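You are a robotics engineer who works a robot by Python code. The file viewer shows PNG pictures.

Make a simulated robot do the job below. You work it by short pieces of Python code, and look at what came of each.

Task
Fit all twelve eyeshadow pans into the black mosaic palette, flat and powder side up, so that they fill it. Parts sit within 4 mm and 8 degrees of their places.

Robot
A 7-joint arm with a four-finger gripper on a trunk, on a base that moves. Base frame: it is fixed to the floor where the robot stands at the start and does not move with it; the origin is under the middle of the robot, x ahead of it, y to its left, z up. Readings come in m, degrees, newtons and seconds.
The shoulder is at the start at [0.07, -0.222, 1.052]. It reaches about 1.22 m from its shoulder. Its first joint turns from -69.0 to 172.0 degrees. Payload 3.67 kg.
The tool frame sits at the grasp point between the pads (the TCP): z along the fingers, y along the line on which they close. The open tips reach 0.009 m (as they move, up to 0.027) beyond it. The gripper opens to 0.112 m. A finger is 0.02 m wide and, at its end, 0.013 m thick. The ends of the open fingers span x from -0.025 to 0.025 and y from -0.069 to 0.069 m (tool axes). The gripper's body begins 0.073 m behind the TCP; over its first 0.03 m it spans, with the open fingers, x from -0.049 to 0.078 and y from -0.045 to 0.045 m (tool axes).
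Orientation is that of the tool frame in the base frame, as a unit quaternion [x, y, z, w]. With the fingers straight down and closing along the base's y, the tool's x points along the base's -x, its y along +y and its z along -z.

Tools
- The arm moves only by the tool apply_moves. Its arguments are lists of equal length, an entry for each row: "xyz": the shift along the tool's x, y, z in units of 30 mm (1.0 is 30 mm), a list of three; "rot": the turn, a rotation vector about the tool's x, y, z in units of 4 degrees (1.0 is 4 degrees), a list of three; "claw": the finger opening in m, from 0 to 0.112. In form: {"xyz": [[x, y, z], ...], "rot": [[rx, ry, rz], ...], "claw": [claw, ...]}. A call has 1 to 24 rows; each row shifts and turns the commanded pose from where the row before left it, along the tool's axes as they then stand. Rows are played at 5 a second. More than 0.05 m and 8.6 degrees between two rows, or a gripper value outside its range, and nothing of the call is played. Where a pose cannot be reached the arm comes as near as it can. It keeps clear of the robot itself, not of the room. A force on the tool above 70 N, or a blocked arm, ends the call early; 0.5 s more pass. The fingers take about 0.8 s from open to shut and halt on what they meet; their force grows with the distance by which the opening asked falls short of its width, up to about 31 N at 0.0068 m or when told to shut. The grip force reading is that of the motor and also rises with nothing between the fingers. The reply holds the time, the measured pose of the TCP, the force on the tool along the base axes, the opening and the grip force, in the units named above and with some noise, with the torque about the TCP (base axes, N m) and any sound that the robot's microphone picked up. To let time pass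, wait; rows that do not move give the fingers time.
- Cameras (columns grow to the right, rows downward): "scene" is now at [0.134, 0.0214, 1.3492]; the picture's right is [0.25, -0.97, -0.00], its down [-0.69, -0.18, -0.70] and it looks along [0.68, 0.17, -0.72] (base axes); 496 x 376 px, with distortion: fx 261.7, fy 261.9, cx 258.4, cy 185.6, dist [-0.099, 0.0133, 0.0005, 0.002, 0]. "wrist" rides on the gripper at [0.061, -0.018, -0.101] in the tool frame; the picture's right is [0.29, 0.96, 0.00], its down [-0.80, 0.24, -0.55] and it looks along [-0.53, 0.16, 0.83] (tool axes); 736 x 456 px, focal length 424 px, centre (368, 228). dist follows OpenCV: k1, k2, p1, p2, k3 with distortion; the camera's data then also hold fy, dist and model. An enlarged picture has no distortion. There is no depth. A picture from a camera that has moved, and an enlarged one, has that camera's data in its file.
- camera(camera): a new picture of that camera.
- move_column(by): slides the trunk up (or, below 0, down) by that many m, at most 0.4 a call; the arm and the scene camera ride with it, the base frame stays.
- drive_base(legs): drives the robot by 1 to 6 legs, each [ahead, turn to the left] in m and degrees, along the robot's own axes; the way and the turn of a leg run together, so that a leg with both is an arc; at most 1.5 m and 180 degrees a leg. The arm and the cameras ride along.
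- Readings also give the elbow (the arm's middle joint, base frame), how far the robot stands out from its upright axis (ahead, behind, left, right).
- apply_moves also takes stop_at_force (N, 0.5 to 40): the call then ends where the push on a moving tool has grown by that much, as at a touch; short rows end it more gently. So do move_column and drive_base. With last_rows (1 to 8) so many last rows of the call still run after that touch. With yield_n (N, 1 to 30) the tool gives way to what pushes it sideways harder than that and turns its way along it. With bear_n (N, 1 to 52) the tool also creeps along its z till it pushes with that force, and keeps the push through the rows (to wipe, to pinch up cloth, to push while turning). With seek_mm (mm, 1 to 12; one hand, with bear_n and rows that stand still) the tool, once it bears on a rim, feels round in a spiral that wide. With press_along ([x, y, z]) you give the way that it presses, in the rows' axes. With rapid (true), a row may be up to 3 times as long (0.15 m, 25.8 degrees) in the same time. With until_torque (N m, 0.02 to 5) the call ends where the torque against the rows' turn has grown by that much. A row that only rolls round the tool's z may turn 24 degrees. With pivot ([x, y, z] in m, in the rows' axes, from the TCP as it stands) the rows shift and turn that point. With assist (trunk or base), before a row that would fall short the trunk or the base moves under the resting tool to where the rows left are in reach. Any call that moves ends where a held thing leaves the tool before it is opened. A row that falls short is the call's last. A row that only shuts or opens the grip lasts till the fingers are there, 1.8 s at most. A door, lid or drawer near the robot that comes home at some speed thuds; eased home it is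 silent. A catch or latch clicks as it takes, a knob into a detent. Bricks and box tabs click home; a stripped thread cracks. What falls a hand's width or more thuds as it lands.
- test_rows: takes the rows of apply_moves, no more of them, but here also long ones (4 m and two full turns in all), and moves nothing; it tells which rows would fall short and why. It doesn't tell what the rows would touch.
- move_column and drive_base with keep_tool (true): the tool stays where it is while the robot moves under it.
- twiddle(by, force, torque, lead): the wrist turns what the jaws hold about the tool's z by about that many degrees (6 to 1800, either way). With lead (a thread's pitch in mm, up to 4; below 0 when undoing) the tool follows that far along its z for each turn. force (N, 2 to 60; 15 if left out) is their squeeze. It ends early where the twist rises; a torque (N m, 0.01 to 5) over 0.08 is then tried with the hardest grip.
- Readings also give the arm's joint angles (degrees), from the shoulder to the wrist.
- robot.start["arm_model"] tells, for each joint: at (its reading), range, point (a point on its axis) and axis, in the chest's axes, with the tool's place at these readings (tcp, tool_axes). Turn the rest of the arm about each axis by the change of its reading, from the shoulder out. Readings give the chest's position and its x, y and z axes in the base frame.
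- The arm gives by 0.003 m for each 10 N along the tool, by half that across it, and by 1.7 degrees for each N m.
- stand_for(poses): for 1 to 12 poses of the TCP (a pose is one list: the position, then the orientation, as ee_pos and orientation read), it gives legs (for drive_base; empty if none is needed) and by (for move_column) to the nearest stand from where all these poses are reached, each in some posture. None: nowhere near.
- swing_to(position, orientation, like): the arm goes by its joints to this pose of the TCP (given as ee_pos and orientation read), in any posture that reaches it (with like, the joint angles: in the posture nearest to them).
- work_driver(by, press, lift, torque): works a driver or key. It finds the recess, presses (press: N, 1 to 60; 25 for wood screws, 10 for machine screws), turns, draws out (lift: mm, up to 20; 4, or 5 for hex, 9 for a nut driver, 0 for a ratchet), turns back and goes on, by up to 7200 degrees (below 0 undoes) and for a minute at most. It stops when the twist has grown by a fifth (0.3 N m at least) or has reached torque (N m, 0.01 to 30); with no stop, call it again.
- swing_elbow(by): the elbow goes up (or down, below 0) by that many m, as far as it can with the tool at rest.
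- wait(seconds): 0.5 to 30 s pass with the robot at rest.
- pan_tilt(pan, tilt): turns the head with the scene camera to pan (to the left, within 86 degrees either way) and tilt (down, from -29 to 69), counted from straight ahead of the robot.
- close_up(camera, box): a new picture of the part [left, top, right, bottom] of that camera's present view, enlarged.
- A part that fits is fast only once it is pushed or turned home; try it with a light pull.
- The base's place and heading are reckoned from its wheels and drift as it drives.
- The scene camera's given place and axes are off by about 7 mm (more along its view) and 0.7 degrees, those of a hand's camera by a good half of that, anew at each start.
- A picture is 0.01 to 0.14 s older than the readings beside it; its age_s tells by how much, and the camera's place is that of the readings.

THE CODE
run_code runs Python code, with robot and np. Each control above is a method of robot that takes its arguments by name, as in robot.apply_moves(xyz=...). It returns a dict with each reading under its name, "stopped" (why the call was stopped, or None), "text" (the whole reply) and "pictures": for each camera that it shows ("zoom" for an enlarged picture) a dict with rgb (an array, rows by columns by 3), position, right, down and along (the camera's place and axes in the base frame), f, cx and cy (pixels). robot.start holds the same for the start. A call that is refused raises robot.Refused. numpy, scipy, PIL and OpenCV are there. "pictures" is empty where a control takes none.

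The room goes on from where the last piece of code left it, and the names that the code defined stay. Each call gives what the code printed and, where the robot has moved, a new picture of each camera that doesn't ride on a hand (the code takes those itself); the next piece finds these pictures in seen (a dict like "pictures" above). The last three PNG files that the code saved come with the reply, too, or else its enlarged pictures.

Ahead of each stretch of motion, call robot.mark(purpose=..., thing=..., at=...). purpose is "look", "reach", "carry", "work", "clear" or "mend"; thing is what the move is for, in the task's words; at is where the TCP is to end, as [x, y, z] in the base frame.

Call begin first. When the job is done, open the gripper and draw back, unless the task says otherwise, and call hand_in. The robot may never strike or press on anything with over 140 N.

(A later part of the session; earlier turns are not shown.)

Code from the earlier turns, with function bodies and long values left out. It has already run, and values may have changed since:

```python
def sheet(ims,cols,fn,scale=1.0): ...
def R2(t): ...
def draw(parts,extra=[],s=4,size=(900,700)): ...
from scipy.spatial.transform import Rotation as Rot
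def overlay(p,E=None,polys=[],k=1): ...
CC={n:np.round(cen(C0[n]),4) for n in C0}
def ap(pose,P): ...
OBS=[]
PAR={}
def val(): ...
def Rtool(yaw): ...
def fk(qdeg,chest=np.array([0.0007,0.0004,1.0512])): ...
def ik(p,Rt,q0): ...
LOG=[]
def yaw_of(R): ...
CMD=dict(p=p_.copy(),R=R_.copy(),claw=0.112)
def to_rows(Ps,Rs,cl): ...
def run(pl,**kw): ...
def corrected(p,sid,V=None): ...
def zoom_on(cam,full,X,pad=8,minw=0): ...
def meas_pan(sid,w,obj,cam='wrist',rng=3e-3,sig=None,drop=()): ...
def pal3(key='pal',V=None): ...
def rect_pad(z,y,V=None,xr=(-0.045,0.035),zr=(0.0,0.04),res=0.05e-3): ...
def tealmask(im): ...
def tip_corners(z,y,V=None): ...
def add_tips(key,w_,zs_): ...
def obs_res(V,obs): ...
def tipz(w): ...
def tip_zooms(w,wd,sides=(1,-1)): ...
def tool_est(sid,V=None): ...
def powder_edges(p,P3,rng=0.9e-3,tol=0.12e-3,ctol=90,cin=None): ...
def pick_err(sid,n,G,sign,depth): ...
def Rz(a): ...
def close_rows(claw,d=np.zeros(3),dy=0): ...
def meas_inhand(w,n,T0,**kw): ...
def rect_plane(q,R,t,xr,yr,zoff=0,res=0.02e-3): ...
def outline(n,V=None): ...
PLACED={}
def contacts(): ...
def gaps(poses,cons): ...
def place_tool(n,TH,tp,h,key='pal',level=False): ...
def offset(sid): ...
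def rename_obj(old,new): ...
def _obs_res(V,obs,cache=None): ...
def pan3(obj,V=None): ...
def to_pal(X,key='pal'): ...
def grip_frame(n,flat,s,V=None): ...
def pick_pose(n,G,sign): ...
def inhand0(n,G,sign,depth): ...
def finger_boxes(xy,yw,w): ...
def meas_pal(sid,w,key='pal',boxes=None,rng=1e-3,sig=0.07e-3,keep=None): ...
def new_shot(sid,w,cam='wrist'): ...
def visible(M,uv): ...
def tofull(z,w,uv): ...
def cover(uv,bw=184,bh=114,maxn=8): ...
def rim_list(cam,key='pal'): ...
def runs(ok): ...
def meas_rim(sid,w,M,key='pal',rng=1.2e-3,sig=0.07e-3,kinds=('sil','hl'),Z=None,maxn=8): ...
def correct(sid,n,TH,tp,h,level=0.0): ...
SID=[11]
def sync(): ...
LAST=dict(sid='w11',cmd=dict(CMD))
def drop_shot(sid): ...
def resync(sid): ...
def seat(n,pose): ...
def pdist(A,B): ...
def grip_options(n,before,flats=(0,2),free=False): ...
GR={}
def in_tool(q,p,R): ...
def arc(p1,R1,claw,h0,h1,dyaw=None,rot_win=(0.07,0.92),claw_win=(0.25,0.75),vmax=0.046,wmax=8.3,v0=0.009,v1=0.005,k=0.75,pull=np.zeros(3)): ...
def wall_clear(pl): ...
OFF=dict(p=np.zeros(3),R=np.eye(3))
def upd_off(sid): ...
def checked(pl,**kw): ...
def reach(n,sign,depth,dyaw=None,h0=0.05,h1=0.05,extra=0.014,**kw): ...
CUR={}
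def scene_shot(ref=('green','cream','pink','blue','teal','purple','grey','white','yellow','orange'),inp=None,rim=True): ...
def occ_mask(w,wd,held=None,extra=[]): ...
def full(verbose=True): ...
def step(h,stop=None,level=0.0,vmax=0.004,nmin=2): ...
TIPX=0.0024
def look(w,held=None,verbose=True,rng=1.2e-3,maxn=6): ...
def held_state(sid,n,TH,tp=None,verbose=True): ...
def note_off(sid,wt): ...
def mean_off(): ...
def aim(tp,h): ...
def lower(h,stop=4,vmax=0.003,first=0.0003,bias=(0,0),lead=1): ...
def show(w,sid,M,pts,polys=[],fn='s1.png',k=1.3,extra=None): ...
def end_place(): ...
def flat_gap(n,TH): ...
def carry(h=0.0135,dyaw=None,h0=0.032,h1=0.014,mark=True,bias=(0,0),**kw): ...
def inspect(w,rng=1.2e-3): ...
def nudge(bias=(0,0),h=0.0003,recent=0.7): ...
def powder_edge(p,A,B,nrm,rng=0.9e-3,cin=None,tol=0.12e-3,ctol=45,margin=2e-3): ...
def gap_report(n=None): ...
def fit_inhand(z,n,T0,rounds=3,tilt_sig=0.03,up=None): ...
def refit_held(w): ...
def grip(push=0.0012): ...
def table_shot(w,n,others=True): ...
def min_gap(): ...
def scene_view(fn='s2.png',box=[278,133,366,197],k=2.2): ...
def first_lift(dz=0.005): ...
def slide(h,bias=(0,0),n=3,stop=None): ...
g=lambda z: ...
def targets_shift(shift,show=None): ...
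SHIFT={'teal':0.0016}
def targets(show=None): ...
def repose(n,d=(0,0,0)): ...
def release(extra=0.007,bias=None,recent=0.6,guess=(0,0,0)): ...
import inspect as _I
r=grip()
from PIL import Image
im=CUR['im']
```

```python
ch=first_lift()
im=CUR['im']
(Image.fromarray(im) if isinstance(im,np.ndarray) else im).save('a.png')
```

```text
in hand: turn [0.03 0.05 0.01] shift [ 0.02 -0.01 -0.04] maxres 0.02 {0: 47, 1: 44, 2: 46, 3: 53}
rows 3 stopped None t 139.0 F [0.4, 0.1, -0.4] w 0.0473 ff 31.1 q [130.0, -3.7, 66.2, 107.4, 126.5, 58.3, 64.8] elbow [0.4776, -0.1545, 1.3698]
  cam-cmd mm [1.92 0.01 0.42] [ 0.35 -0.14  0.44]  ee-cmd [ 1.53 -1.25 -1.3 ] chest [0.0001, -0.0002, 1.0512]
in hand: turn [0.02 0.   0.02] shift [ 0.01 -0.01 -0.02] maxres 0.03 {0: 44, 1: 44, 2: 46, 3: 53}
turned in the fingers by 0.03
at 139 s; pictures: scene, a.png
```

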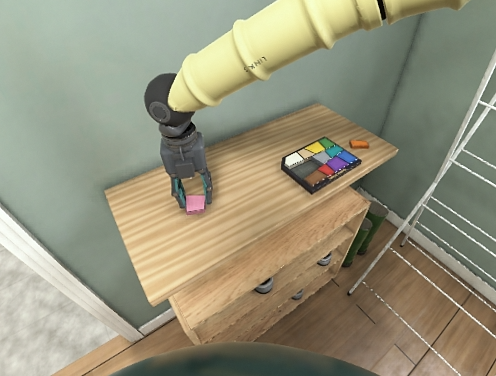

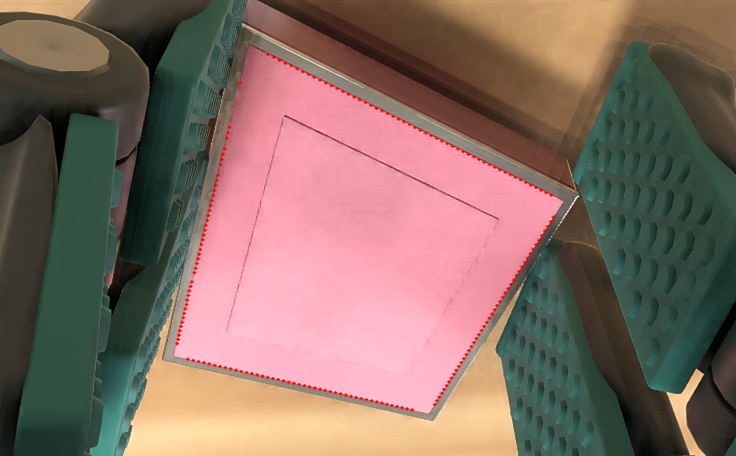

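```python
TG=targets(True)
print({k:(v*[1000,1000,57.3]).round(2).tolist() for k,v in TG.items()})
for n in ('pink','orange','grey','brown','red','white','cream'):
    print(n,(np.array(outline(n))*1000).round(1).tolist())
```

```text
planned gaps True [] min all -0.03
{'brown': [-60.14, -43.86, 0.23], 'red': [-17.56, -40.39, 0.7], 'purple': [24.46, -40.23, -0.06], 'blue': [69.21, -37.55, -0.05], 'white': [-57.78, 42.84, 0.25], 'cream': [-14.48, 40.47, 0.11], 'yellow': [27.79, 42.31, 0.39], 'green': [71.1, 38.72, -0.53], 'teal': [60.06, 0.67, 0.08], 'grey': [12.35, 2.12, 0.33], 'pink': [-35.29, -0.42, -0.06], 'orange': [-74.26, 0.7, -0.02]}
pink [[-61.8, -25.4], [-8.5, -20.5], [-12.5, 21.3], [-56.0, 23.8]]
orange [[-85.5, -27.6], [-62.5, -25.5], [-56.6, 23.9], [-85.5, 25.6]]
grey [[-7.9, -20.4], [27.6, -17.1], [37.5, 18.4], [-11.8, 21.3]]
brown [[-85.5, -59.6], [-28.3, -59.6], [-35.1, -23.6], [-85.5, -28.3]]
red [[-27.6, -59.6], [-4.3, -59.6], [0.7, -20.2], [-34.5, -23.5]]
white [[-85.5, 26.2], [-33.2, 23.1], [-28.3, 59.6], [-67.7, 59.6], [-85.5, 41.8]]
cream [[-32.6, 23.1], [8.6, 20.7], [-2.2, 59.6], [-27.6, 59.6]]
at 139 s; pictures: none, as the robot has not moved
```

```python
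sid=carry(dyaw=120,bias=(-6,-0.1),h0=0.028,h1=0.012,mark=False,vmax=0.03)
show(CUR['w'],CUR['sid'],LAST['M'],LAST['pts'],extra=CUR['im'])
```

```text
planned gaps pink [('orange', [1.18, 1.22]), ('brown', [0.68, 0.54]), ('red', [1.04, 0.69]), ('grey', [1.12, 0.83]), ('white', [0.95, 0.82]), ('cream', [0.59, 0.53])] min all -0.03
rows 18 wall clearance 94 mm every row is in reach
rows 18 stopped None t 143.2 F [0.4, -0.1, -0.4] w 0.0473 ff 30.3 q [113.5, 26.2, 74.6, 108.0, 108.9, 79.3, -69.2] elbow [0.5129, -0.4213, 1.2332]
  cam-cmd mm [ 0.29 -0.2   0.05] [0.33 0.12 0.49]  ee-cmd [ 1.32  0.2  -0.82] chest [0.0001, -0.0004, 1.0512]
grip check {0: 0.15, 1: -0.05, 2: -0.06, 3: 0.19} !! CHECK THE GRIP
w72 edges 21 rms 0.111 big [('pal', ('out', 0, 'sil'), [-0.31, -0.31])] shot [-1.2 -1.8  0.7 -0.4  0.7 -0.2] sd [0.04 0.05 0.06]
HELD h 14.29 tilt [-0.16 -0.27] tips over rim 16.15 over pans 10.71 off [-6.25 -0.17  0.14] gaps [('brown', [1.05, 0.97]), ('red', [1.52, 1.23]), ('grey', [7.33, 7.06]), ('white', [1.45, 1.38]), ('cream', [1.06, 1.04])]
at 143 s; pictures: scene, s1.png
```

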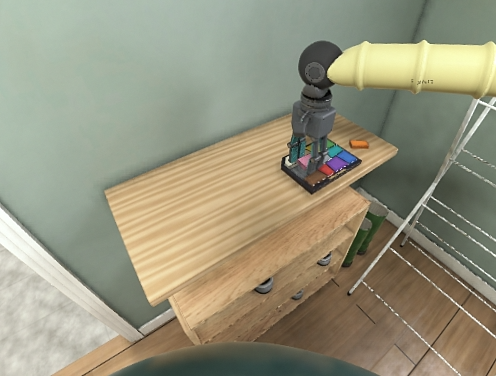

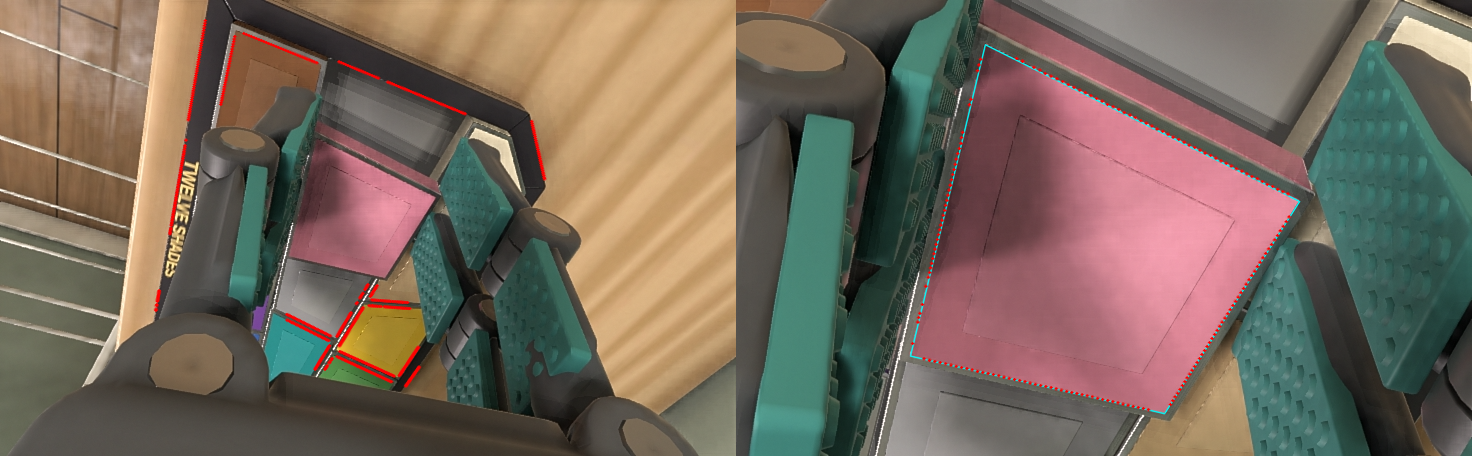

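```python
TH2,im,zh=meas_inhand(CUR['w'],'pink',CUR['TH'])
print(Rot.from_matrix(TH2[0]@CUR['TH'][0].T).as_rotvec(degrees=True).round(2),((TH2[1]-CUR['TH'][1])*1000).round(2))
held_state(CUR['sid'],'pink',TH2,CUR['tp'])
(Image.fromarray(im) if isinstance(im,np.ndarray) else im).save('a.png')
```

```text
in hand: turn [-0.21 -0.22 -0.12] shift [ 0.28 -0.13 -0.19] maxres 0.02 {0: 45, 1: 44, 2: 46, 3: 47}
[-0.21 -0.22 -0.12] [ 0.28 -0.13 -0.19]
HELD h 14.48 tilt [-0.46 -0.33] tips over rim 16.15 over pans 10.71 off [-6.51 -0.33  0.26] gaps [('brown', [0.86, 0.84]), ('red', [1.39, 1.16]), ('grey', [7.56, 7.38]), ('white', [1.62, 1.6]), ('cream', [1.19, 1.21])]
at 143 s; pictures: a.png
```

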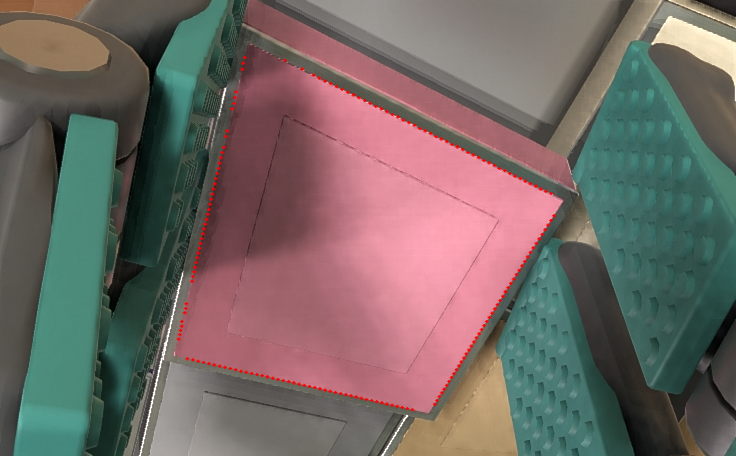

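```python
r=lower(0.0055,bias=(-6.5,-0.05))
print(min_gap())
show(CUR['w'],CUR['sid'],LAST['M'],LAST['pts'],extra=CUR['im'])
```

```text
rows 4 stopped None t 144.4 F [0.3, 0.2, -0.8] w 0.0473 ff 29.9 q [113.0, 26.2, 74.2, 108.1, 108.3, 78.8, -69.0] elbow [0.5177, -0.4194, 1.2318]
  cam-cmd mm [ 0.67  0.86 -0.83] [0.33 0.12 0.65]  ee-cmd [ 1.66 -0.05 -2.  ] chest [0.0001, -0.0005, 1.0512]
grip check {0: 0.16, 1: -0.05, 2: -0.05, 3: 0.19} !! CHECK THE GRIP
w73 edges 20 rms 0.099 big [('pal', ('out', 0, 'sil'), [-0.31, -0.31])] shot [-1.5 -2.  -0.7  0.2 -0.5 -0.3] sd [0.04 0.04 0.06]
HELD h 5.06 tilt [-0.17 -0.26] tips over rim 6.92 over pans 1.48 off [-5.71  0.35  0.15] gaps [('brown', [1.51, 1.43]), ('red', [1.98, 1.7]), ('grey', [6.75, 6.49]), ('white', [0.9, 0.84]), ('cream', [0.51, 0.49])]
0.49247455091668857
at 144 s; pictures: scene, s1.png
```

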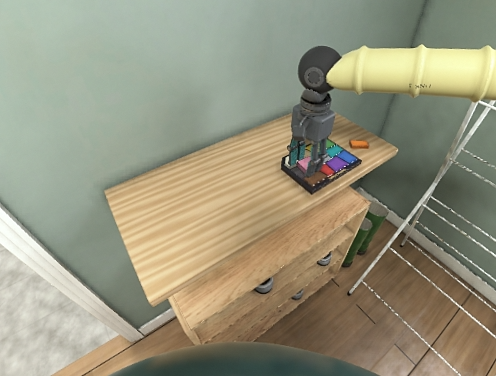

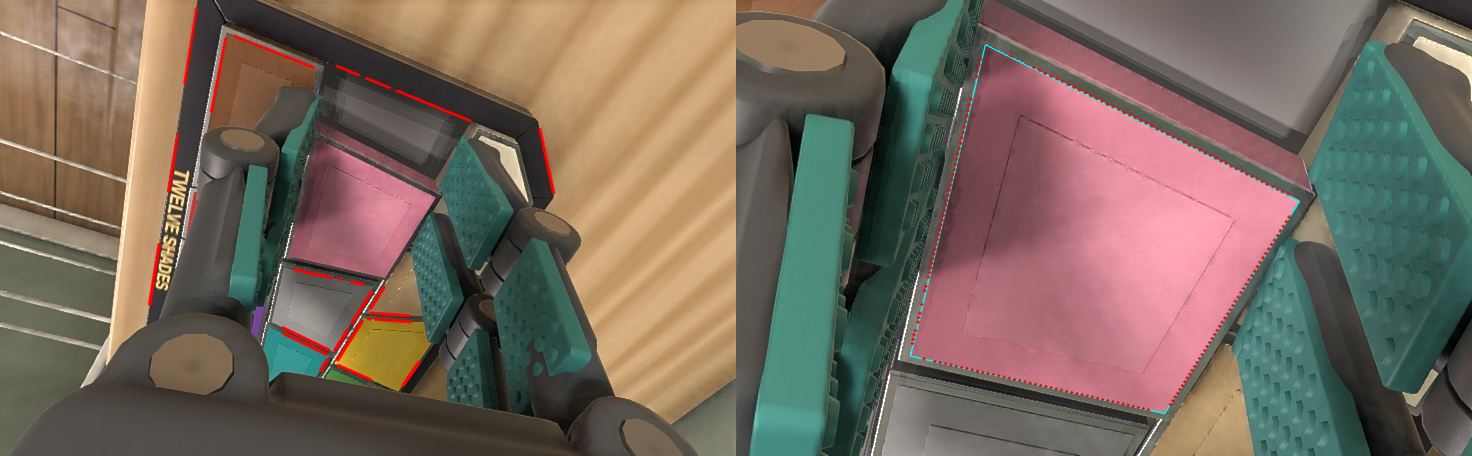

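```python
repose('grey'); repose('teal')
r=slide(0.0045,bias=(1.2,0),n=4,stop=3)
print(min_gap())
show(CUR['w'],CUR['sid'],LAST['M'],LAST['pts'],extra=CUR['im'])
```

```text
rows 4 stopped None t 145.5 F [0.5, 0.0, -0.6] w 0.0473 ff 30.4 q [112.8, 26.6, 74.0, 107.8, 108.2, 78.8, -69.7] elbow [0.5153, -0.4232, 1.2271]
  cam-cmd mm [-0.01  0.68 -0.3 ] [0.4  0.13 0.58]  ee-cmd [ 0.66  0.3  -2.03] chest [0.0002, -0.0004, 1.0512]
grip check {0: 0.16, 1: -0.05, 2: -0.05, 3: 0.19} !! CHECK THE GRIP
w74 edges 22 rms 0.107 big [('pal', ('out', 0, 'sil'), [-0.35, -0.35])] shot [-1.6 -1.5  1.   0.2 -0.4 -1.1] sd [0.04 0.04 0.05]
HELD h 3.95 tilt [-0.13 -0.33] tips over rim 5.79 over pans 0.34 off [ 1.03 -0.28  0.1 ] gaps [('brown', [0.26, 0.15]), ('red', [0.65, 0.34]), ('grey', [0.03, -0.18]), ('white', [1.16, 1.09]), ('cream', [0.79, 0.75])]
-0.17516090861065947
at 145 s; pictures: scene, s1.png
```

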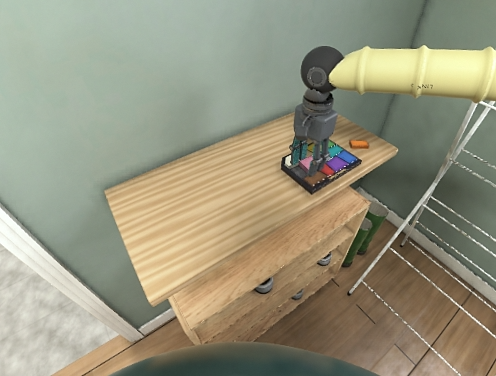

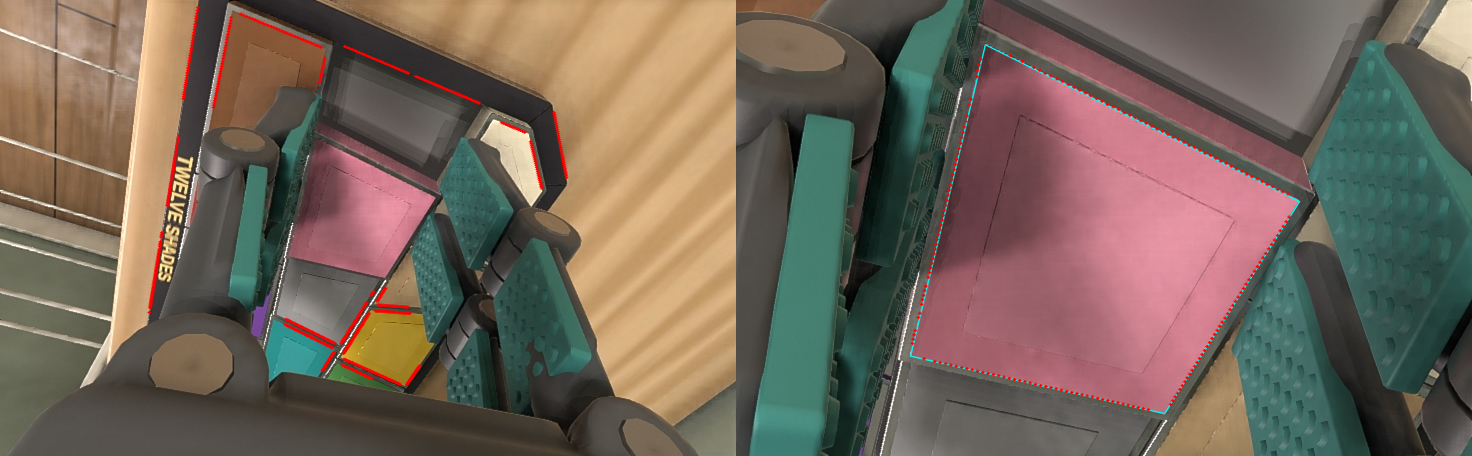

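```python
print(tipz(0.0473),tipz(0.0543))
r=release(guess=(-0.0005,0,0)); end_place()
gap_report()
show(CUR['w'],CUR['sid'],LAST['M'],LAST['pts'],extra=CUR['im'])
```

```text
0.02631553645136905 0.025641192194059217
rows 1 stopped None t 146.0 F [0.6, -0.1, -0.4] w 0.0544 ff 0.2 q [112.9, 26.6, 73.9, 107.7, 108.2, 78.8, -69.2] elbow [0.5153, -0.4232, 1.2271]
  cam-cmd mm [ 0.35 -0.53 -1.83] [0.38 0.17 0.04]  ee-cmd [ 0.76  0.1  -2.33] chest [0.0001, -0.0004, 1.0513]
w75 edges 27 rms 0.083 big [] shot [-2.  -2.7  1.  -0.   0.7  0.1] sd [0.03 0.04 0.05]
fit rms 0.062 {'dp': [1.914], 'rimdz': [2.924], 'floordz': [8.404], 'palgeo': [172.856, 121.027, 18.3, 8.483]} [171.65 119.77]
in hand: turn [-0.1  -0.08  0.01] shift [-0.14  0.03  0.26] maxres 0.01 {0: 55, 1: 44, 2: 46, 3: 53}
off target [ 0.04  0.31 -0.3 ]
[('pink', 'brown', [1.16, 0.85]), ('pink', 'red', [1.35, 0.85]), ('pink', 'grey', [1.13, 0.53]), ('pink', 'white', [0.64, 0.4]), ('pink', 'cream', [0.43, 0.23])]
[('brown', 'wall', [0.71, 0.99]), ('brown', 'wall', [0.23, 0.38]), ('red', 'wall', [0.51, 0.81]), ('red', 'brown', [0.21, 0.49]), ('purple', 'wall', [0.94, 0.89]), ('purple', 'red', [1.5, 0.97]), ('blue', 'wall', [0.41, 0.38]), ('blue', 'wall', [1.11, 1.07]), ('blue', 'purple', [0.61, 0.62]), ('pink', 'brown', [1.16, 0.85]), ('pink', 'red', [1.35, 0.85]), ('pink', 'grey', [1.13, 0.53]), ('pink', 'white', [0.64, 0.4]), ('pink', 'cream', [0.43, 0.23]), ('grey', 'red', [0.68, 0.64]), ('grey', 'purple', [0.68, 0.93]), ('grey', 'teal', [-0.16, 0.09]), ('grey', 'cream', [0.5, 0.6]), ('grey', 'yellow', [0.56, 0.59]), ('teal', 'purple', [0.31, 0.35]), ('teal', 'blue', [0.83, 0.92]), ('teal', 'wall', [0.82, 0.86]), ('teal', 'yellow', [1.43, 1.39]), ('teal', 'green', [1.07, 1.52]), ('white', 'wall', [0.48, 0.64]), ('white',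 'wall', [0.35, 0.46]), ('white', 'wall', [0.44, 0.5]), ('cream', 'wall', [0.81, 0.89]), ('cream', 'white', [0.82, 0.79]), ('yellow', 'wall', [0.35, 0.76]), ('yellow', 'cream', [0.41, 0.56]), ('green', 'wall', [0.97, 0.54]), ('green', 'wall', [0.74, 0.45]), ('green', 'yellow', [1.66, 0.94])]
at 146 s; pictures: scene, s1.png
```

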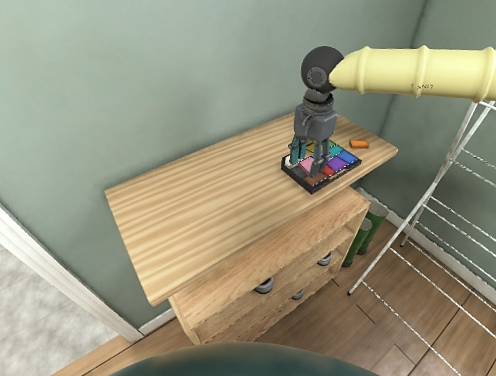

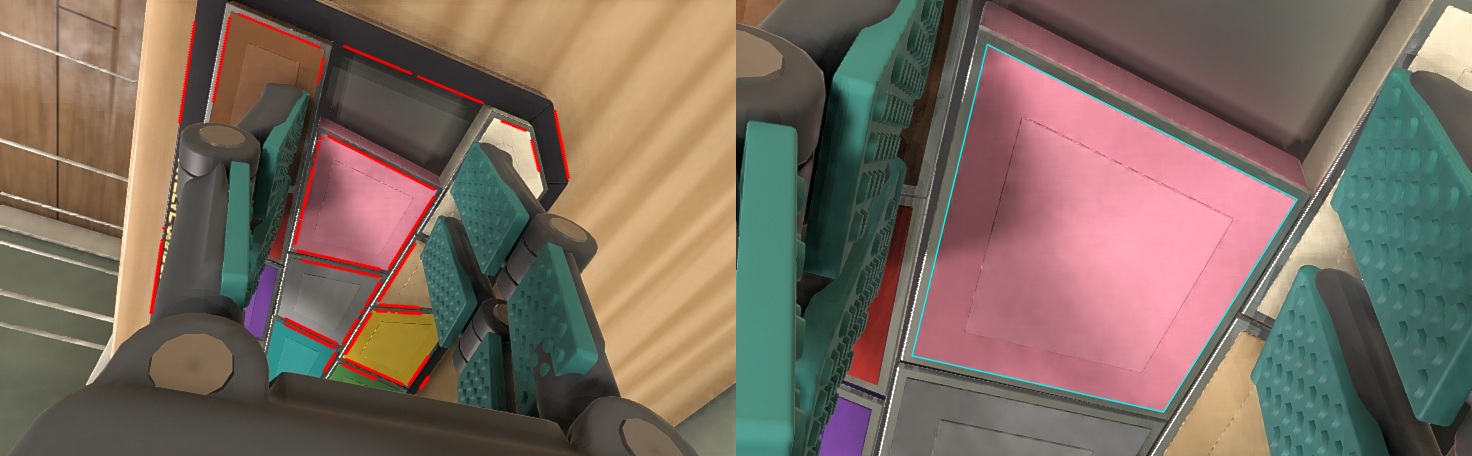

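```python
print(GR['orange'], PAR['orange'][0], PAR['pal'][0])
TG=targets('orange')
```

```text
(array([-0.0803, -0.0011]), np.float64(0.09137126909260496), np.float64(0.051574407715105686), {'contact': np.float64(0.00503959377093328), 'com': np.float64(0.007249119522472776), 'support': (np.float64(-0.008), np.float64(0.01489463234346286)), 'vertex': np.float64(-0.0031616123312490536)}) [ 0.8122 -0.1056  0.3078] [ 0.6988  0.0019 -0.6746]
planned gaps orange [('brown', [0.89, 0.72]), ('pink', [1.04, 1.24]), ('white', [0.89, 0.71]), ('wall', [1.15, 1.04])] min all -0.16
at 146 s; pictures: none, as the robot has not moved
```

```python
import matplotlib
matplotlib.use('Agg')
import matplotlib.pyplot as plt
def fingers(c,a,wd,th=0.013):
    e=np.array([np.cos(a),np.sin(a)]); nn=np.array([-e[1],e[0]]); out=[]
    for sx in (1,-1):
        for sy in (1,-1):
            out.append(np.array([c+e*sx*x+nn*sy*y for x,y in ((0.005,wd/2),(0.025,wd/2),(0.025,wd/2+th),(0.005,wd/2+th),(0.005,wd/2))]))
    return out
def draw(G,fn='a.png'):
    fig,ax=plt.subplots(1,2,figsize=(15,8)); pal=PAR['pal'][0]; V=val()
    cl=lambda P:np.vstack([P,P[:1]])
    W,H,b1,b2=V['palgeo']; 
    for n in PLACED:
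        P=ap(PLACED[n],outline(n)-CC[n]); ax[1].plot(*cl(P).T*1000,'k'); ax[0].plot(*cl(ap(pal,P)).T*1000,'k')
    P=ap(PAR['orange'][0],outline('orange')-CC['orange']); ax[0].plot(*cl(P).T*1000,'orange')
    xy,yw=pick_pose('orange',G,1)
    for F in fingers(xy,np.radians(yw),G[2]+0.014): ax[0].plot(*F.T*1000,'b')
    O=np.array([[-1,-1],[1,-1],[1,1],[-1,1]])*(np.array([W,H])/2+b2 if W<1 else np.array([W,H])/2000+b2/1000)
    ax[0].plot(*cl(ap(pal,O)).T*1000,'r'); ax[1].plot(*cl(O).T*1000,'r')
    P=ap(TG['orange'],outline('orange')-CC['orange']); ax[1].plot(*cl(P).T*1000,'orange')
    c=ap(TG['orange'],(G[0]-CC['orange'])[None])[0]
    for F in fingers(c,G[1],G[2]): ax[1].plot(*F.T*1000,'b')
    ax[1].plot(*TG['orange'][:2]*1000,'o')
    for a in ax: a.set_aspect('equal'); a.grid()
    ax[1].set_xlim(-115,-20); ax[1].set_ylim(-50,50); ax[0].set_xlim(740,880); ax[0].set_ylim(-170,-20)
    plt.tight_layout(); plt.savefig(fn,dpi=80); plt.close()
print(val()['palgeo'])
draw(GR['orange'])
```

```text
Traceback (most recent call last):
  File "code112", line 1, in <module>
    import matplotlib
ModuleNotFoundError: No module named 'matplotlib'
at 146 s; pictures: none, as the robot has not moved
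```

```python
import cv2
def fingers(c,a,wd,th=0.013):
    e=np.array([np.cos(a),np.sin(a)]); nn=np.array([-e[1],e[0]]); out=[]
    for sx in (1,-1):
        for sy in (1,-1):
            out.append(np.array([c+e*sx*x+nn*sy*y for x,y in ((0.005,wd/2),(0.025,wd/2),(0.025,wd/2+th),(0.005,wd/2+th))]))
    return out
def draw(G,fn='a.png',extra=0.014):
    A=np.full((700,700,3),255,np.uint8); B=A.copy(); pal=PAR['pal'][0]; V=val()
    def pl(I,P,c0,s,col): cv2.polylines(I,[np.round(((np.array(P)-c0)*[s,-s]+350)*16).astype(np.int32)],True,col,1,cv2.LINE_AA,4)
    a=lambda P,col:pl(A,P,np.array([0.81,-0.095]),5000,col); b=lambda P,col:pl(B,P,np.array([-0.07,0]),7000,col)
    W,H,b1,b2=np.array(V['palgeo'])
    if W>1: W,H,b1,b2=np.array(V['palgeo'])/1000
    for n in PLACED:
        P=ap(PLACED[n],outline(n)-CC[n]); b(P,(0,0,0)); a(ap(pal,P),(0,0,0))
    a(ap(PAR['orange'][0],outline('orange')-CC['orange']),(255,128,0))
    xy,yw=pick_pose('orange',G,1)
    for F in fingers(xy,np.radians(yw),G[2]+extra): a(F,(0,0,255))
    O=np.array([[-W/2-b2,-H/2-b1],[W/2+b2,-H/2-b1],[W/2+b2,H/2+b2],[-W/2-b2,H/2+b2]]); I=np.array([[-1,-1],[1,-1],[1,1],[-1,1]])*[W/2,H/2]
    for Q in (O,I): a(ap(pal,Q),(255,0,0)); b(Q,(255,0,0))
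    b(ap(TG['orange'],outline('orange')-CC['orange']),(255,128,0))
    c=ap(TG['orange'],(G[0]-CC['orange'])[None])[0]
    for F in fingers(c,G[1],G[2]): b(F,(0,0,255))
    b(TG['orange'][:2]+np.array([[-1,-1],[1,-1],[1,1],[-1,1]])*3e-4,(0,160,0))
    Image.fromarray(np.hstack([A,B])).save(fn)
print(val()['palgeo'])
draw(GR['orange'])
```

```text
[172.8564 121.0273  18.2996   8.4826]
at 146 s; pictures: a.png
```

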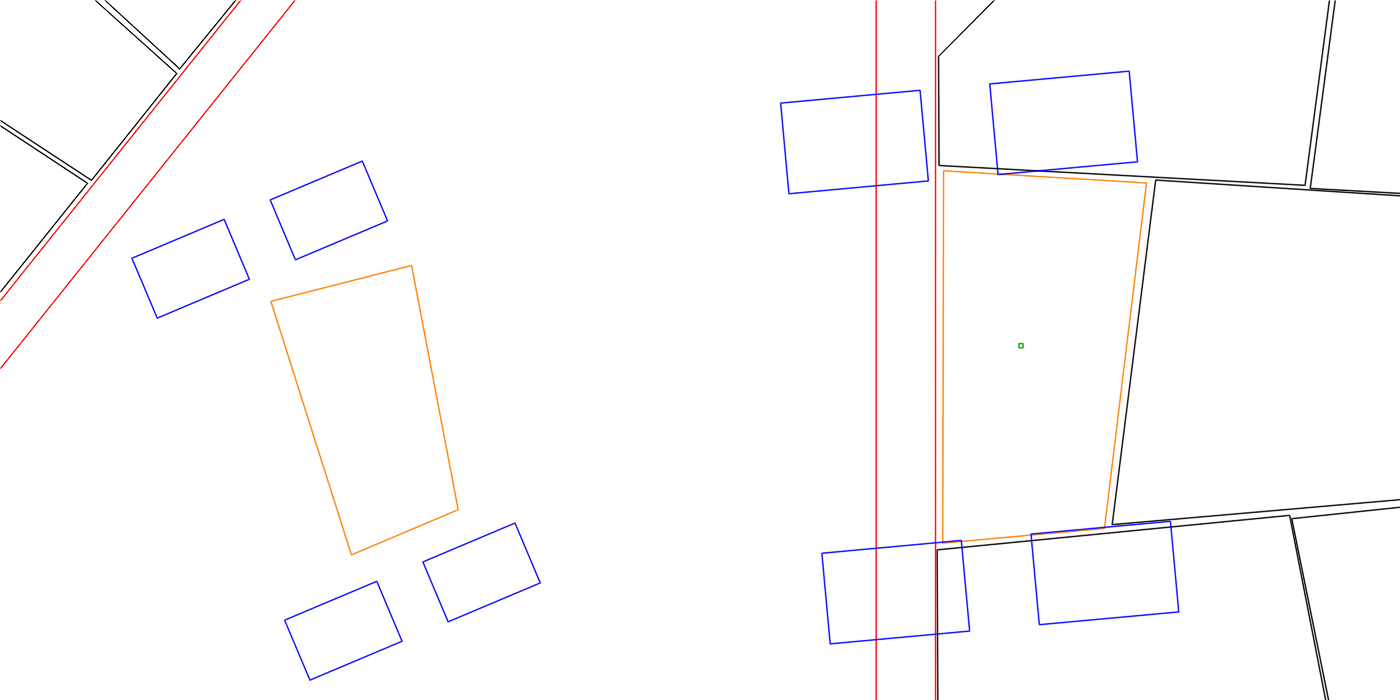

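```python
def tip_clear(pl,off=None,verbose=True):
    V=val(); pal=V['pal']; W,H,b1,b2=np.array(V['palgeo'])/1000; ZT=V['ZT'][0]
    Ps=[CMD['p']]+list(pl[0]); Rs=[CMD['R']]+list(pl[1]); cl=[CMD['claw']]+list(pl[2]); out=[]
    off=OFF['p'] if off is None else off
    c,s=np.cos(pal[2]),np.sin(pal[2])
    for i in range(1,len(Ps)):
        m=1
        for f in (0.25,0.5,0.75,1):
            p=Ps[i-1]*(1-f)+Ps[i]*f+off; R=Rs[i] if f>0.5 else Rs[i-1]; wd=cl[i]
            T=np.array([(x,sg*(wd/2+y),tipz(wd)+TIPX) for x in(-.025,0,.025) for sg in(1,-1) for y in(0,0.013)])@R.T+p
            d=T[:,:2]-pal[:2]; u=d@[c,s]; v=d@[-s,c]
            def box(u0,u1,v0,v1,zt): return np.sqrt(np.maximum(0,np.maximum(u0-u,u-u1))**2+np.maximum(0,np.maximum(v0-v,v-v1))**2+np.maximum(0,T[:,2]-zt)**2).min()
            m=min(m,box(-W/2,W/2,-H/2,H/2,ZT+V['floordz'][0]),box(-W/2-b2,W/2+b2,-H/2-b1,H/2+b2,ZT+V['rimdz'][0]))
        out.append(m*1000)
    return np.round(out,1)
G=GR['orange']; xy,yw=pick_pose('orange',G,-1); tgt=np.r_[xy,PAR['ZT'][0][0]-0.0013+tipz(G[2])]
dy=56+((yw-yaw_of(CMD['R'])-56+180)%360-180); print(yw,yaw_of(CMD['R']),dy,tgt,CMD['p'],CMD['claw'],OFF['p'])
for h0,h1 in ((0.03,0.045),(0.035,0.055),(0.03,0.06)):
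    pl=arc(tgt-OFF['p']*0.7+[0,0,0.0005],Rtool(yw-yaw_of(OFF['R']@Rtool(0))*0.7),G[2]+0.011,h0,h1,dy,vmax=0.036)
    print(h0,h1,tip_clear(pl),wall_clear(pl))
print(robot.test_rows(**to_rows(*pl))['text'])
Image.new('RGB',(8,8)).save('a.png')
```

```text
202.87076396235443 145.78568414491932 57.085079817435116 [ 0.8071 -0.109   0.9148] [0.6593 0.0313 0.9292] 0.0543 [ 0.0004  0.0004 -0.0011]
0.03 0.045 [ 4.4 15.2 23.3 27.8 29.7 29.2 26.  20.3 15.2  8.2  8. ] 0.2057182360799244
0.035 0.055 [ 4.7 16.7 27.  33.2 36.1 36.6 33.  25.6 17.   8.2  8.1] 0.20569646301108702
0.03 0.06 [ 4.5 15.8 25.2 31.5 35.5 37.6 35.  27.5 17.2  8.2  8.1] 0.2057262997358501
every row is in reach
at 146 s; pictures: scene, a.png
```

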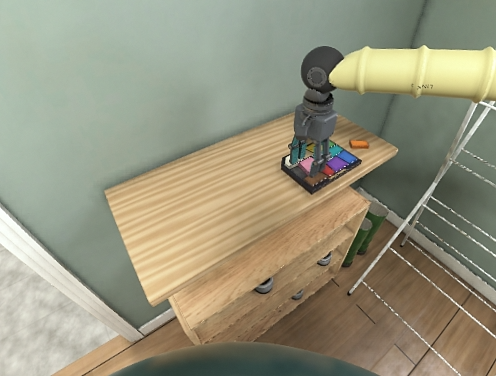

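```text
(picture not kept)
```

```python
E=np.array([l['r']['elbow'] for l in LOG if 'elbow' in l['r']]) if 'elbow' in LOG[-1]['r'] else None
print(LOG[-1]['r'].keys())
if E is not None: print(E[np.argsort(E[:,1])[:5]])
print([(o['shot']) for o in OBS if o['obj']=='orange'])
s=robot.camera(camera='scene')['pictures']['scene']
z=robot.close_up(camera='scene',box=[320,0,496,376])['pictures']['zoom']
w=robot.camera(camera='wrist')['pictures']['wrist']
Image.fromarray(z['rgb']).save('a.png'); Image.fromarray(w['rgb']).save('b.png')
print({k:v for k,v in z.items() if k!='rgb'},z['rgb'].shape)
```

```text
dict_keys(['stopped', 'text', 'time', 'ee_pos', 'orientation', 'contact_force', 'mean force', 'moment', 'gripper_width', 'finger_force', 'joint angles', 'elbow', "joints allow a turn about the tool's z of", 'trunk travel left (down, up)', 'robot x, y, heading', 'stands out', 'chest position', 'chest axes', 'head pan, tilt'])
[[ 0.4928 -0.481   1.2118]
 [ 0.4928 -0.481   1.2118]
 [ 0.4916 -0.4809  1.2152]
 [ 0.4923 -0.4796  1.2174]
 [ 0.495  -0.4755  1.2144]]
['s0', 's0', 's0', 's0', 's5', 's5', 's5', 's5', 's19', 's19', 's19', 's19']
{'position': array([0.1341, 0.0211, 1.3487]), 'right': array([ 0.2491, -0.9685, -0.0003]), 'down': array([-0.6926, -0.1779, -0.6991]), 'along': array([ 0.677 ,  0.1743, -0.7151]), 'f': 227.7, 'cx': 226.9, 'cy': 185.3, 'age_s': 0.031} (375, 496, 3)
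at 146 s; pictures: a.png, b.png
```

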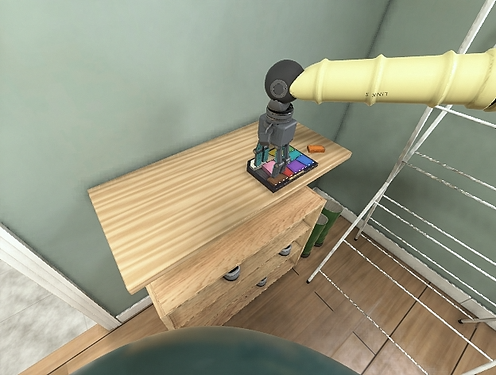

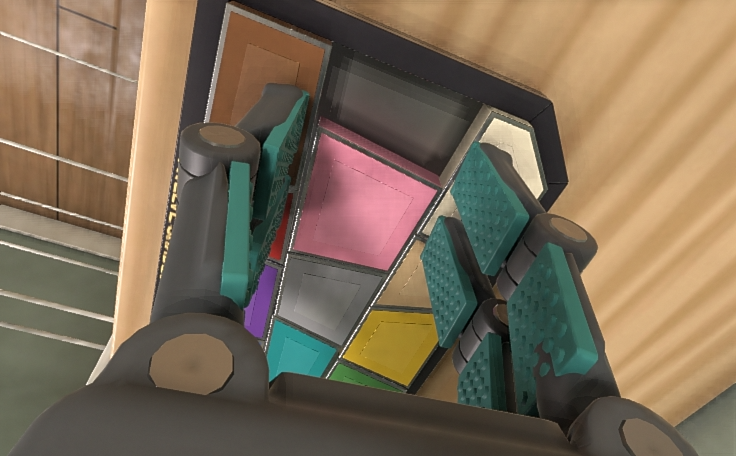

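```python
def rayz(u,v,c=z): 
    d=c['along']+(u-c['cx'])/c['f']*c['right']+(v-c['cy'])/c['f']*c['down']; return d/np.linalg.norm(d)
o=z['position']; fl=lambda u,v:o+rayz(u,v)*(-o[2]/rayz(u,v)[2])
A=fl(307,283); B=fl(356,238); print('feet',A,B,'other',fl(459,321))
e=(B-A)/np.linalg.norm(B-A); nrm=np.cross(e,[0,0,1.])
for uv in ((412,150),(430,108),(463,50),(492,3),(440,112),(405,163)):
    d=rayz(*uv); print(uv,(o+d*((A-o)@nrm)/(d@nrm)).round(3))
print('normal',nrm,'elbow dist',(np.array(LOG[-1]['r']['elbow'])-A)@nrm,[(x-A)@nrm for x in E[np.argsort(E[:,1])[:1]]])
for l in LOG:
    r_=l['r']
    if r_['ee_pos'][1]<-0.02: print(np.round(r_['ee_pos'],3),np.round(r_['elbow'],3),np.round(r_['joint angles'],0))
z2=robot.close_up(camera='scene',box=[376,0,496,120])['pictures']['zoom']
z3_=robot.close_up(camera='scene',box=[346,140,496,300])['pictures']['zoom']
Image.fromarray(np.hstack([cv2.resize(z2['rgb'],None,fx=1.6,fy=1.6),cv2.resize(cv2.resize(z3_['rgb'],z2['rgb'].shape[1::-1]),None,fx=1.6,fy=1.6)])).save('a.png')
```

```text
feet [ 0.7551 -0.3014  0.    ] [ 1.1458 -0.6186  0.    ] other [ 0.7514 -1.0737  0.    ]
(412, 150) [ 0.965 -0.472  0.838]
(430, 108) [ 0.841 -0.371  1.051]
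(463, 50) [ 0.797 -0.335  1.201]
(492, 3) [ 0.786 -0.326  1.282]
(440, 112) [ 0.974 -0.479  0.985]
(405, 163) [ 1.001 -0.501  0.752]
normal [-0.6303 -0.7763  0.    ] elbow dist 0.24574348927949594 [np.float64(0.30479820052172873)]
[ 0.67  -0.024  0.934] [ 0.495 -0.468  1.218] [112.  32.  75. 109. 107.  81. -74.]
[ 0.67  -0.027  0.931] [ 0.495 -0.476  1.214] [112.  33.  75. 110. 107.  80. -74.]
[ 0.669 -0.027  0.925] [ 0.497 -0.475  1.209] [112.  33.  74. 110. 106.  80. -74.]
[ 0.67  -0.027  0.922] [ 0.5   -0.472  1.209] [112.  33.  74. 110. 106.  80. -73.]
[ 0.668 -0.026  0.922] [ 0.495 -0.472  1.21 ] [112.  33.  74. 110. 106.  80. -74.]
[ 0.668 -0.026  0.922] [ 0.496 -0.473  1.211] [112.  33.  74. 110. 106.  80. -74.]
[ 0.708 -0.052  0.933] [ 0.492 -0.48   1.217] [113.  34.  73. 105. 107.  81. -74.]
[ 0.708 -0.056  0.927] [ 0.492 -0.481  1.215] [113.  34.  72. 105. 107.  80. -74.]
[ 0.708 -0.055  0.923] [ 0.493 -0.481  1.212] [112.  34.  72. 106. 107.  80. -74.]
[ 0.708 -0.055  0.922] [ 0.493 -0.481  1.212] [112.  34.  72. 105. 107.  80. -74.]
[ 0.738 -0.076  0.936] [ 0.443 -0.389  1.371] [134.  22.  41. 101. 130.  60.  84.]
[ 0.739 -0.077  0.928] [ 0.447 -0.391  1.371] [133.  22.  41. 101. 129.  60.  84.]
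[ 0.738 -0.077  0.923] [ 0.45  -0.39   1.368] [133.  21.  41. 102. 129.  59.  85.]
[ 0.737 -0.077  0.921] [ 0.448 -0.391  1.37 ] [133.  22.  41. 102. 129.  59.  85.]
[ 0.738 -0.078  0.924] [ 0.448 -0.391  1.368] [133.  22.  41. 102. 129.  59.  84.]
[ 0.787 -0.02   0.922] [ 0.528 -0.424  1.206] [110.  26.  72.  92. 108.  81. -77.]
[ 0.729 -0.021  0.936] [ 0.51  -0.446  1.221] [112.  29.  73. 101. 108.  81. -80.]
[ 0.729 -0.02   0.929] [ 0.512 -0.448  1.217] [112.  29.  73. 101. 108.  80. -80.]
[ 0.732 -0.025  0.929] [ 0.51  -0.45   1.215] [112.  30.  73. 100. 108.  81. -80.]
[ 0.733 -0.025  0.929] [ 0.51  -0.45   1.215] [112.  30.  73. 100. 108.  81. -80.]
at 146 s; pictures: a.png
```

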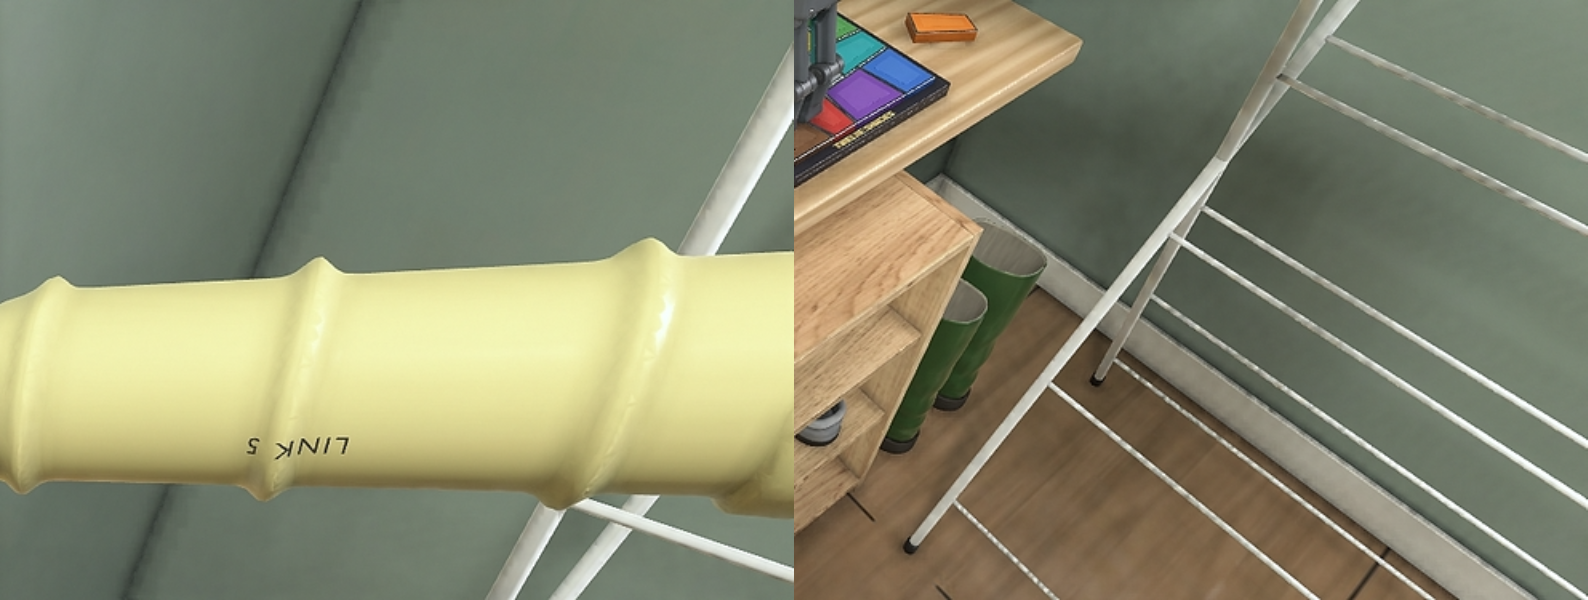

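```python
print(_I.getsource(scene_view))
am=robot.start['arm_model']; print(type(am), am if not isinstance(am,dict) else list(am.keys()))
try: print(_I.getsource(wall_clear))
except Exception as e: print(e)
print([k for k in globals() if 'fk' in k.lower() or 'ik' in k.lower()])
```

```text
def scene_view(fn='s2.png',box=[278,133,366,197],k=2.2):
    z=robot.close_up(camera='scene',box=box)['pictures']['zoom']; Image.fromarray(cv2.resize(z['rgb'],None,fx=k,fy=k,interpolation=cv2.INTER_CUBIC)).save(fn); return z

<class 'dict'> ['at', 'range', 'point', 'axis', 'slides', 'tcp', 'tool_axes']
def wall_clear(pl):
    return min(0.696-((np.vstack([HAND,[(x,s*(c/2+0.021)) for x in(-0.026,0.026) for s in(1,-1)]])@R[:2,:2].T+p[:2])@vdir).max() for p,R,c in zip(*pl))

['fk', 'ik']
at 146 s; pictures: none, as the robot has not moved
```

```python
zz=robot.close_up(camera='scene',box=[318,120,398,180])['pictures']['zoom']
print([ (k,(PAR[k][0]*1000).round(1)) for k in PAR if k.startswith('shot_s') or 'scene' in k or k.startswith('cam')])
```

```text
[('scene', array([ 2.9, -4. , -1.4,  0.1, -0.3,  8.6])), ('shot_s5', array([-1.3,  0.1,  0.1,  0.2,  1.5, -0.1])), ('shot_s15', array([ 0. , -0.2, -0.1,  0.1,  0.1, -0.2])), ('shot_s19', array([ 0. , -0. , -0. ,  0.1, -0.1, -0.2]))]
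at 146 s; pictures: 927_zoom.png
```

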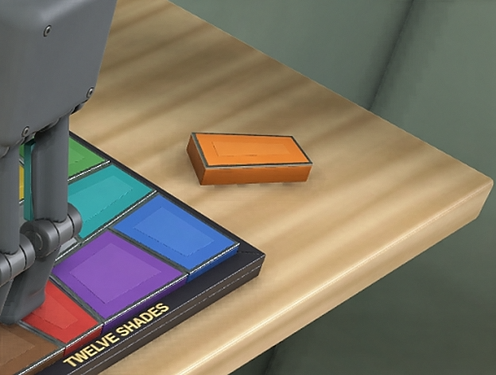

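```python
SID[0]+=1; sid='s%d'%SID[0]; new_shot(sid,zz,'scene'); zc=corrected(zz,sid)
Image.fromarray(overlay(zc,None,[pan3('orange')]+[pan3(n+'@in') for n in ('blue','purple','teal','red')],k=2)).save('a.png')
pl=arc(tgt-OFF['p']*0.7+[0,0,0.0005],Rtool(yw-yaw_of(OFF['R']@Rtool(0))*0.7),G[2]+0.011,0.03,0.05,dy,vmax=0.036)
q=np.array(LOG[-1]['r']['joint angles'],float)
for p,R in zip(pl[0],pl[1]):
    q=ik(p,R,q); x,_,pts,_=fk(q); print(q.round(0),pts[3].round(3),'e elbow %.3f wrist %.3f'%((pts[3]-A)@e,(pts[5]-A)@e),pts[5].round(3))
print('now',LOG[-1]['r']['elbow'],fk(LOG[-1]['r']['joint angles'])[2][3])
```

```text
[114.  27.  74. 108. 109.  80. -70.] [ 0.515 -0.423  1.235] e elbow -0.110 wrist -0.283 [0.66  0.03  1.162]
[114.  27.  75. 107. 109.  81. -77.] [ 0.512 -0.429  1.234] e elbow -0.108 wrist -0.271 [0.669 0.023 1.172]
[113.  29.  76. 105. 109.  83. -88.] [ 0.51  -0.44   1.228] e elbow -0.103 wrist -0.246 [0.687 0.005 1.177]
[112.  30.  76. 102. 108.  84. -99.] [ 0.507 -0.452  1.219] e elbow -0.098 wrist -0.214 [ 0.71  -0.017  1.18 ]
[ 111.   31.   77.  100.  107.   85. -109.] [ 0.504 -0.462  1.211] e elbow -0.093 wrist -0.181 [ 0.735 -0.04   1.182]
[ 110.   33.   77.   97.  107.   86. -120.] [ 0.503 -0.47   1.202] e elbow -0.089 wrist -0.147 [ 0.759 -0.063  1.181]
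[ 109.   33.   77.   94.  106.   87. -131.] [ 0.502 -0.477  1.193] e elbow -0.086 wrist -0.115 [ 0.782 -0.085  1.178]
[ 108.   34.   77.   92.  105.   87. -141.] [ 0.503 -0.481  1.184] e elbow -0.083 wrist -0.091 [ 0.799 -0.102  1.17 ]
[ 107.   34.   77.   91.  104.   87. -147.] [ 0.504 -0.483  1.176] e elbow -0.081 wrist -0.083 [ 0.806 -0.108  1.157]
[ 106.   34.   77.   92.  103.   86. -147.] [ 0.505 -0.483  1.169] e elbow -0.079 wrist -0.081 [ 0.807 -0.109  1.144]
[ 106.   34.   77.   92.  103.   86. -147.] [ 0.506 -0.484  1.167] e elbow -0.079 wrist -0.081 [ 0.807 -0.109  1.138]
now [0.5153, -0.4232, 1.2271] [ 0.5173 -0.4224  1.229 ]
at 146 s; pictures: a.png
```

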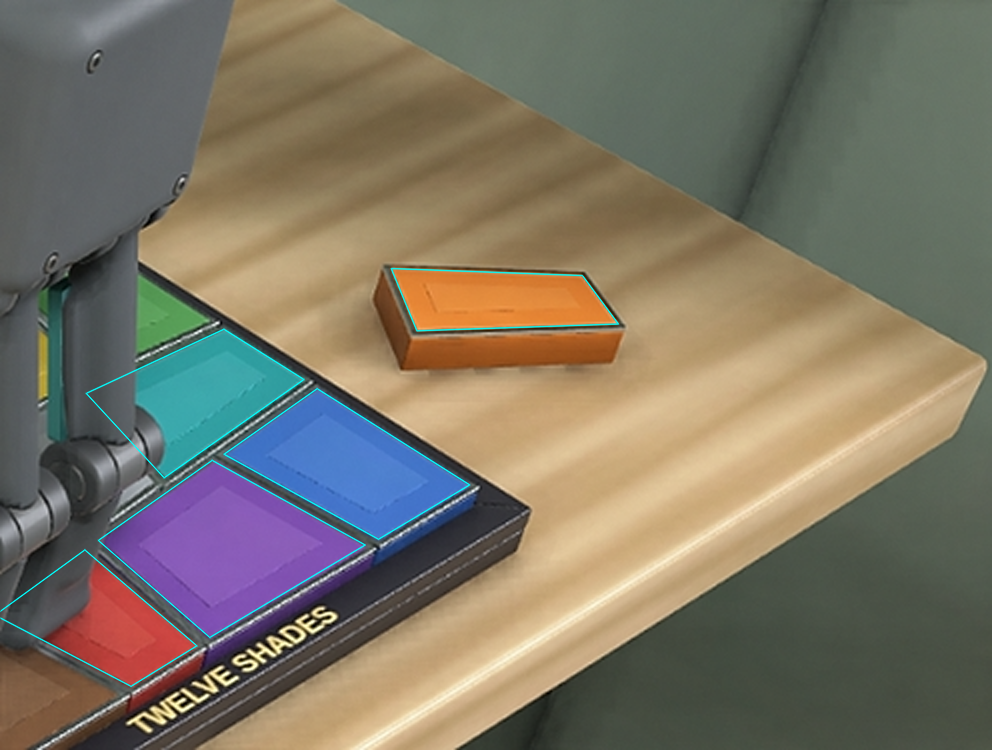

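```python
r=reach('orange',-1,0.0013,dyaw=56,h0=0.03,h1=0.05,extra=0.012,vmax=0.036)
Image.fromarray(np.hstack([CUR['w']['rgb'],CUR['im']])).save('a.png')
```

```text
rows 11 wall clearance 206 mm every row is in reach
rows 11 stopped None t 148.6 F [0.1, 0.4, -0.5] w 0.0631 ff 0.0 q [106.2, 34.0, 76.1, 91.4, 103.3, 84.7, -147.5] elbow [0.504, -0.4819, 1.1678]
  cam-cmd mm [ 0.43  0.33 -0.88] [ 0.37 -0.1   0.41]  ee-cmd [ 2.33 -0.91 -1.53] chest [0.0001, -0.0007, 1.0513]
w77 edges 4 res [-0.02 -0.06  0.2   0.11 -0.01 -0.03  0.17  0.07] shot [-0.   1.3  0.2  0.9  0.5 -0.4]
to correct [-1.12 -0.73  0.15] -0.04
at 149 s; pictures: scene, a.png
```

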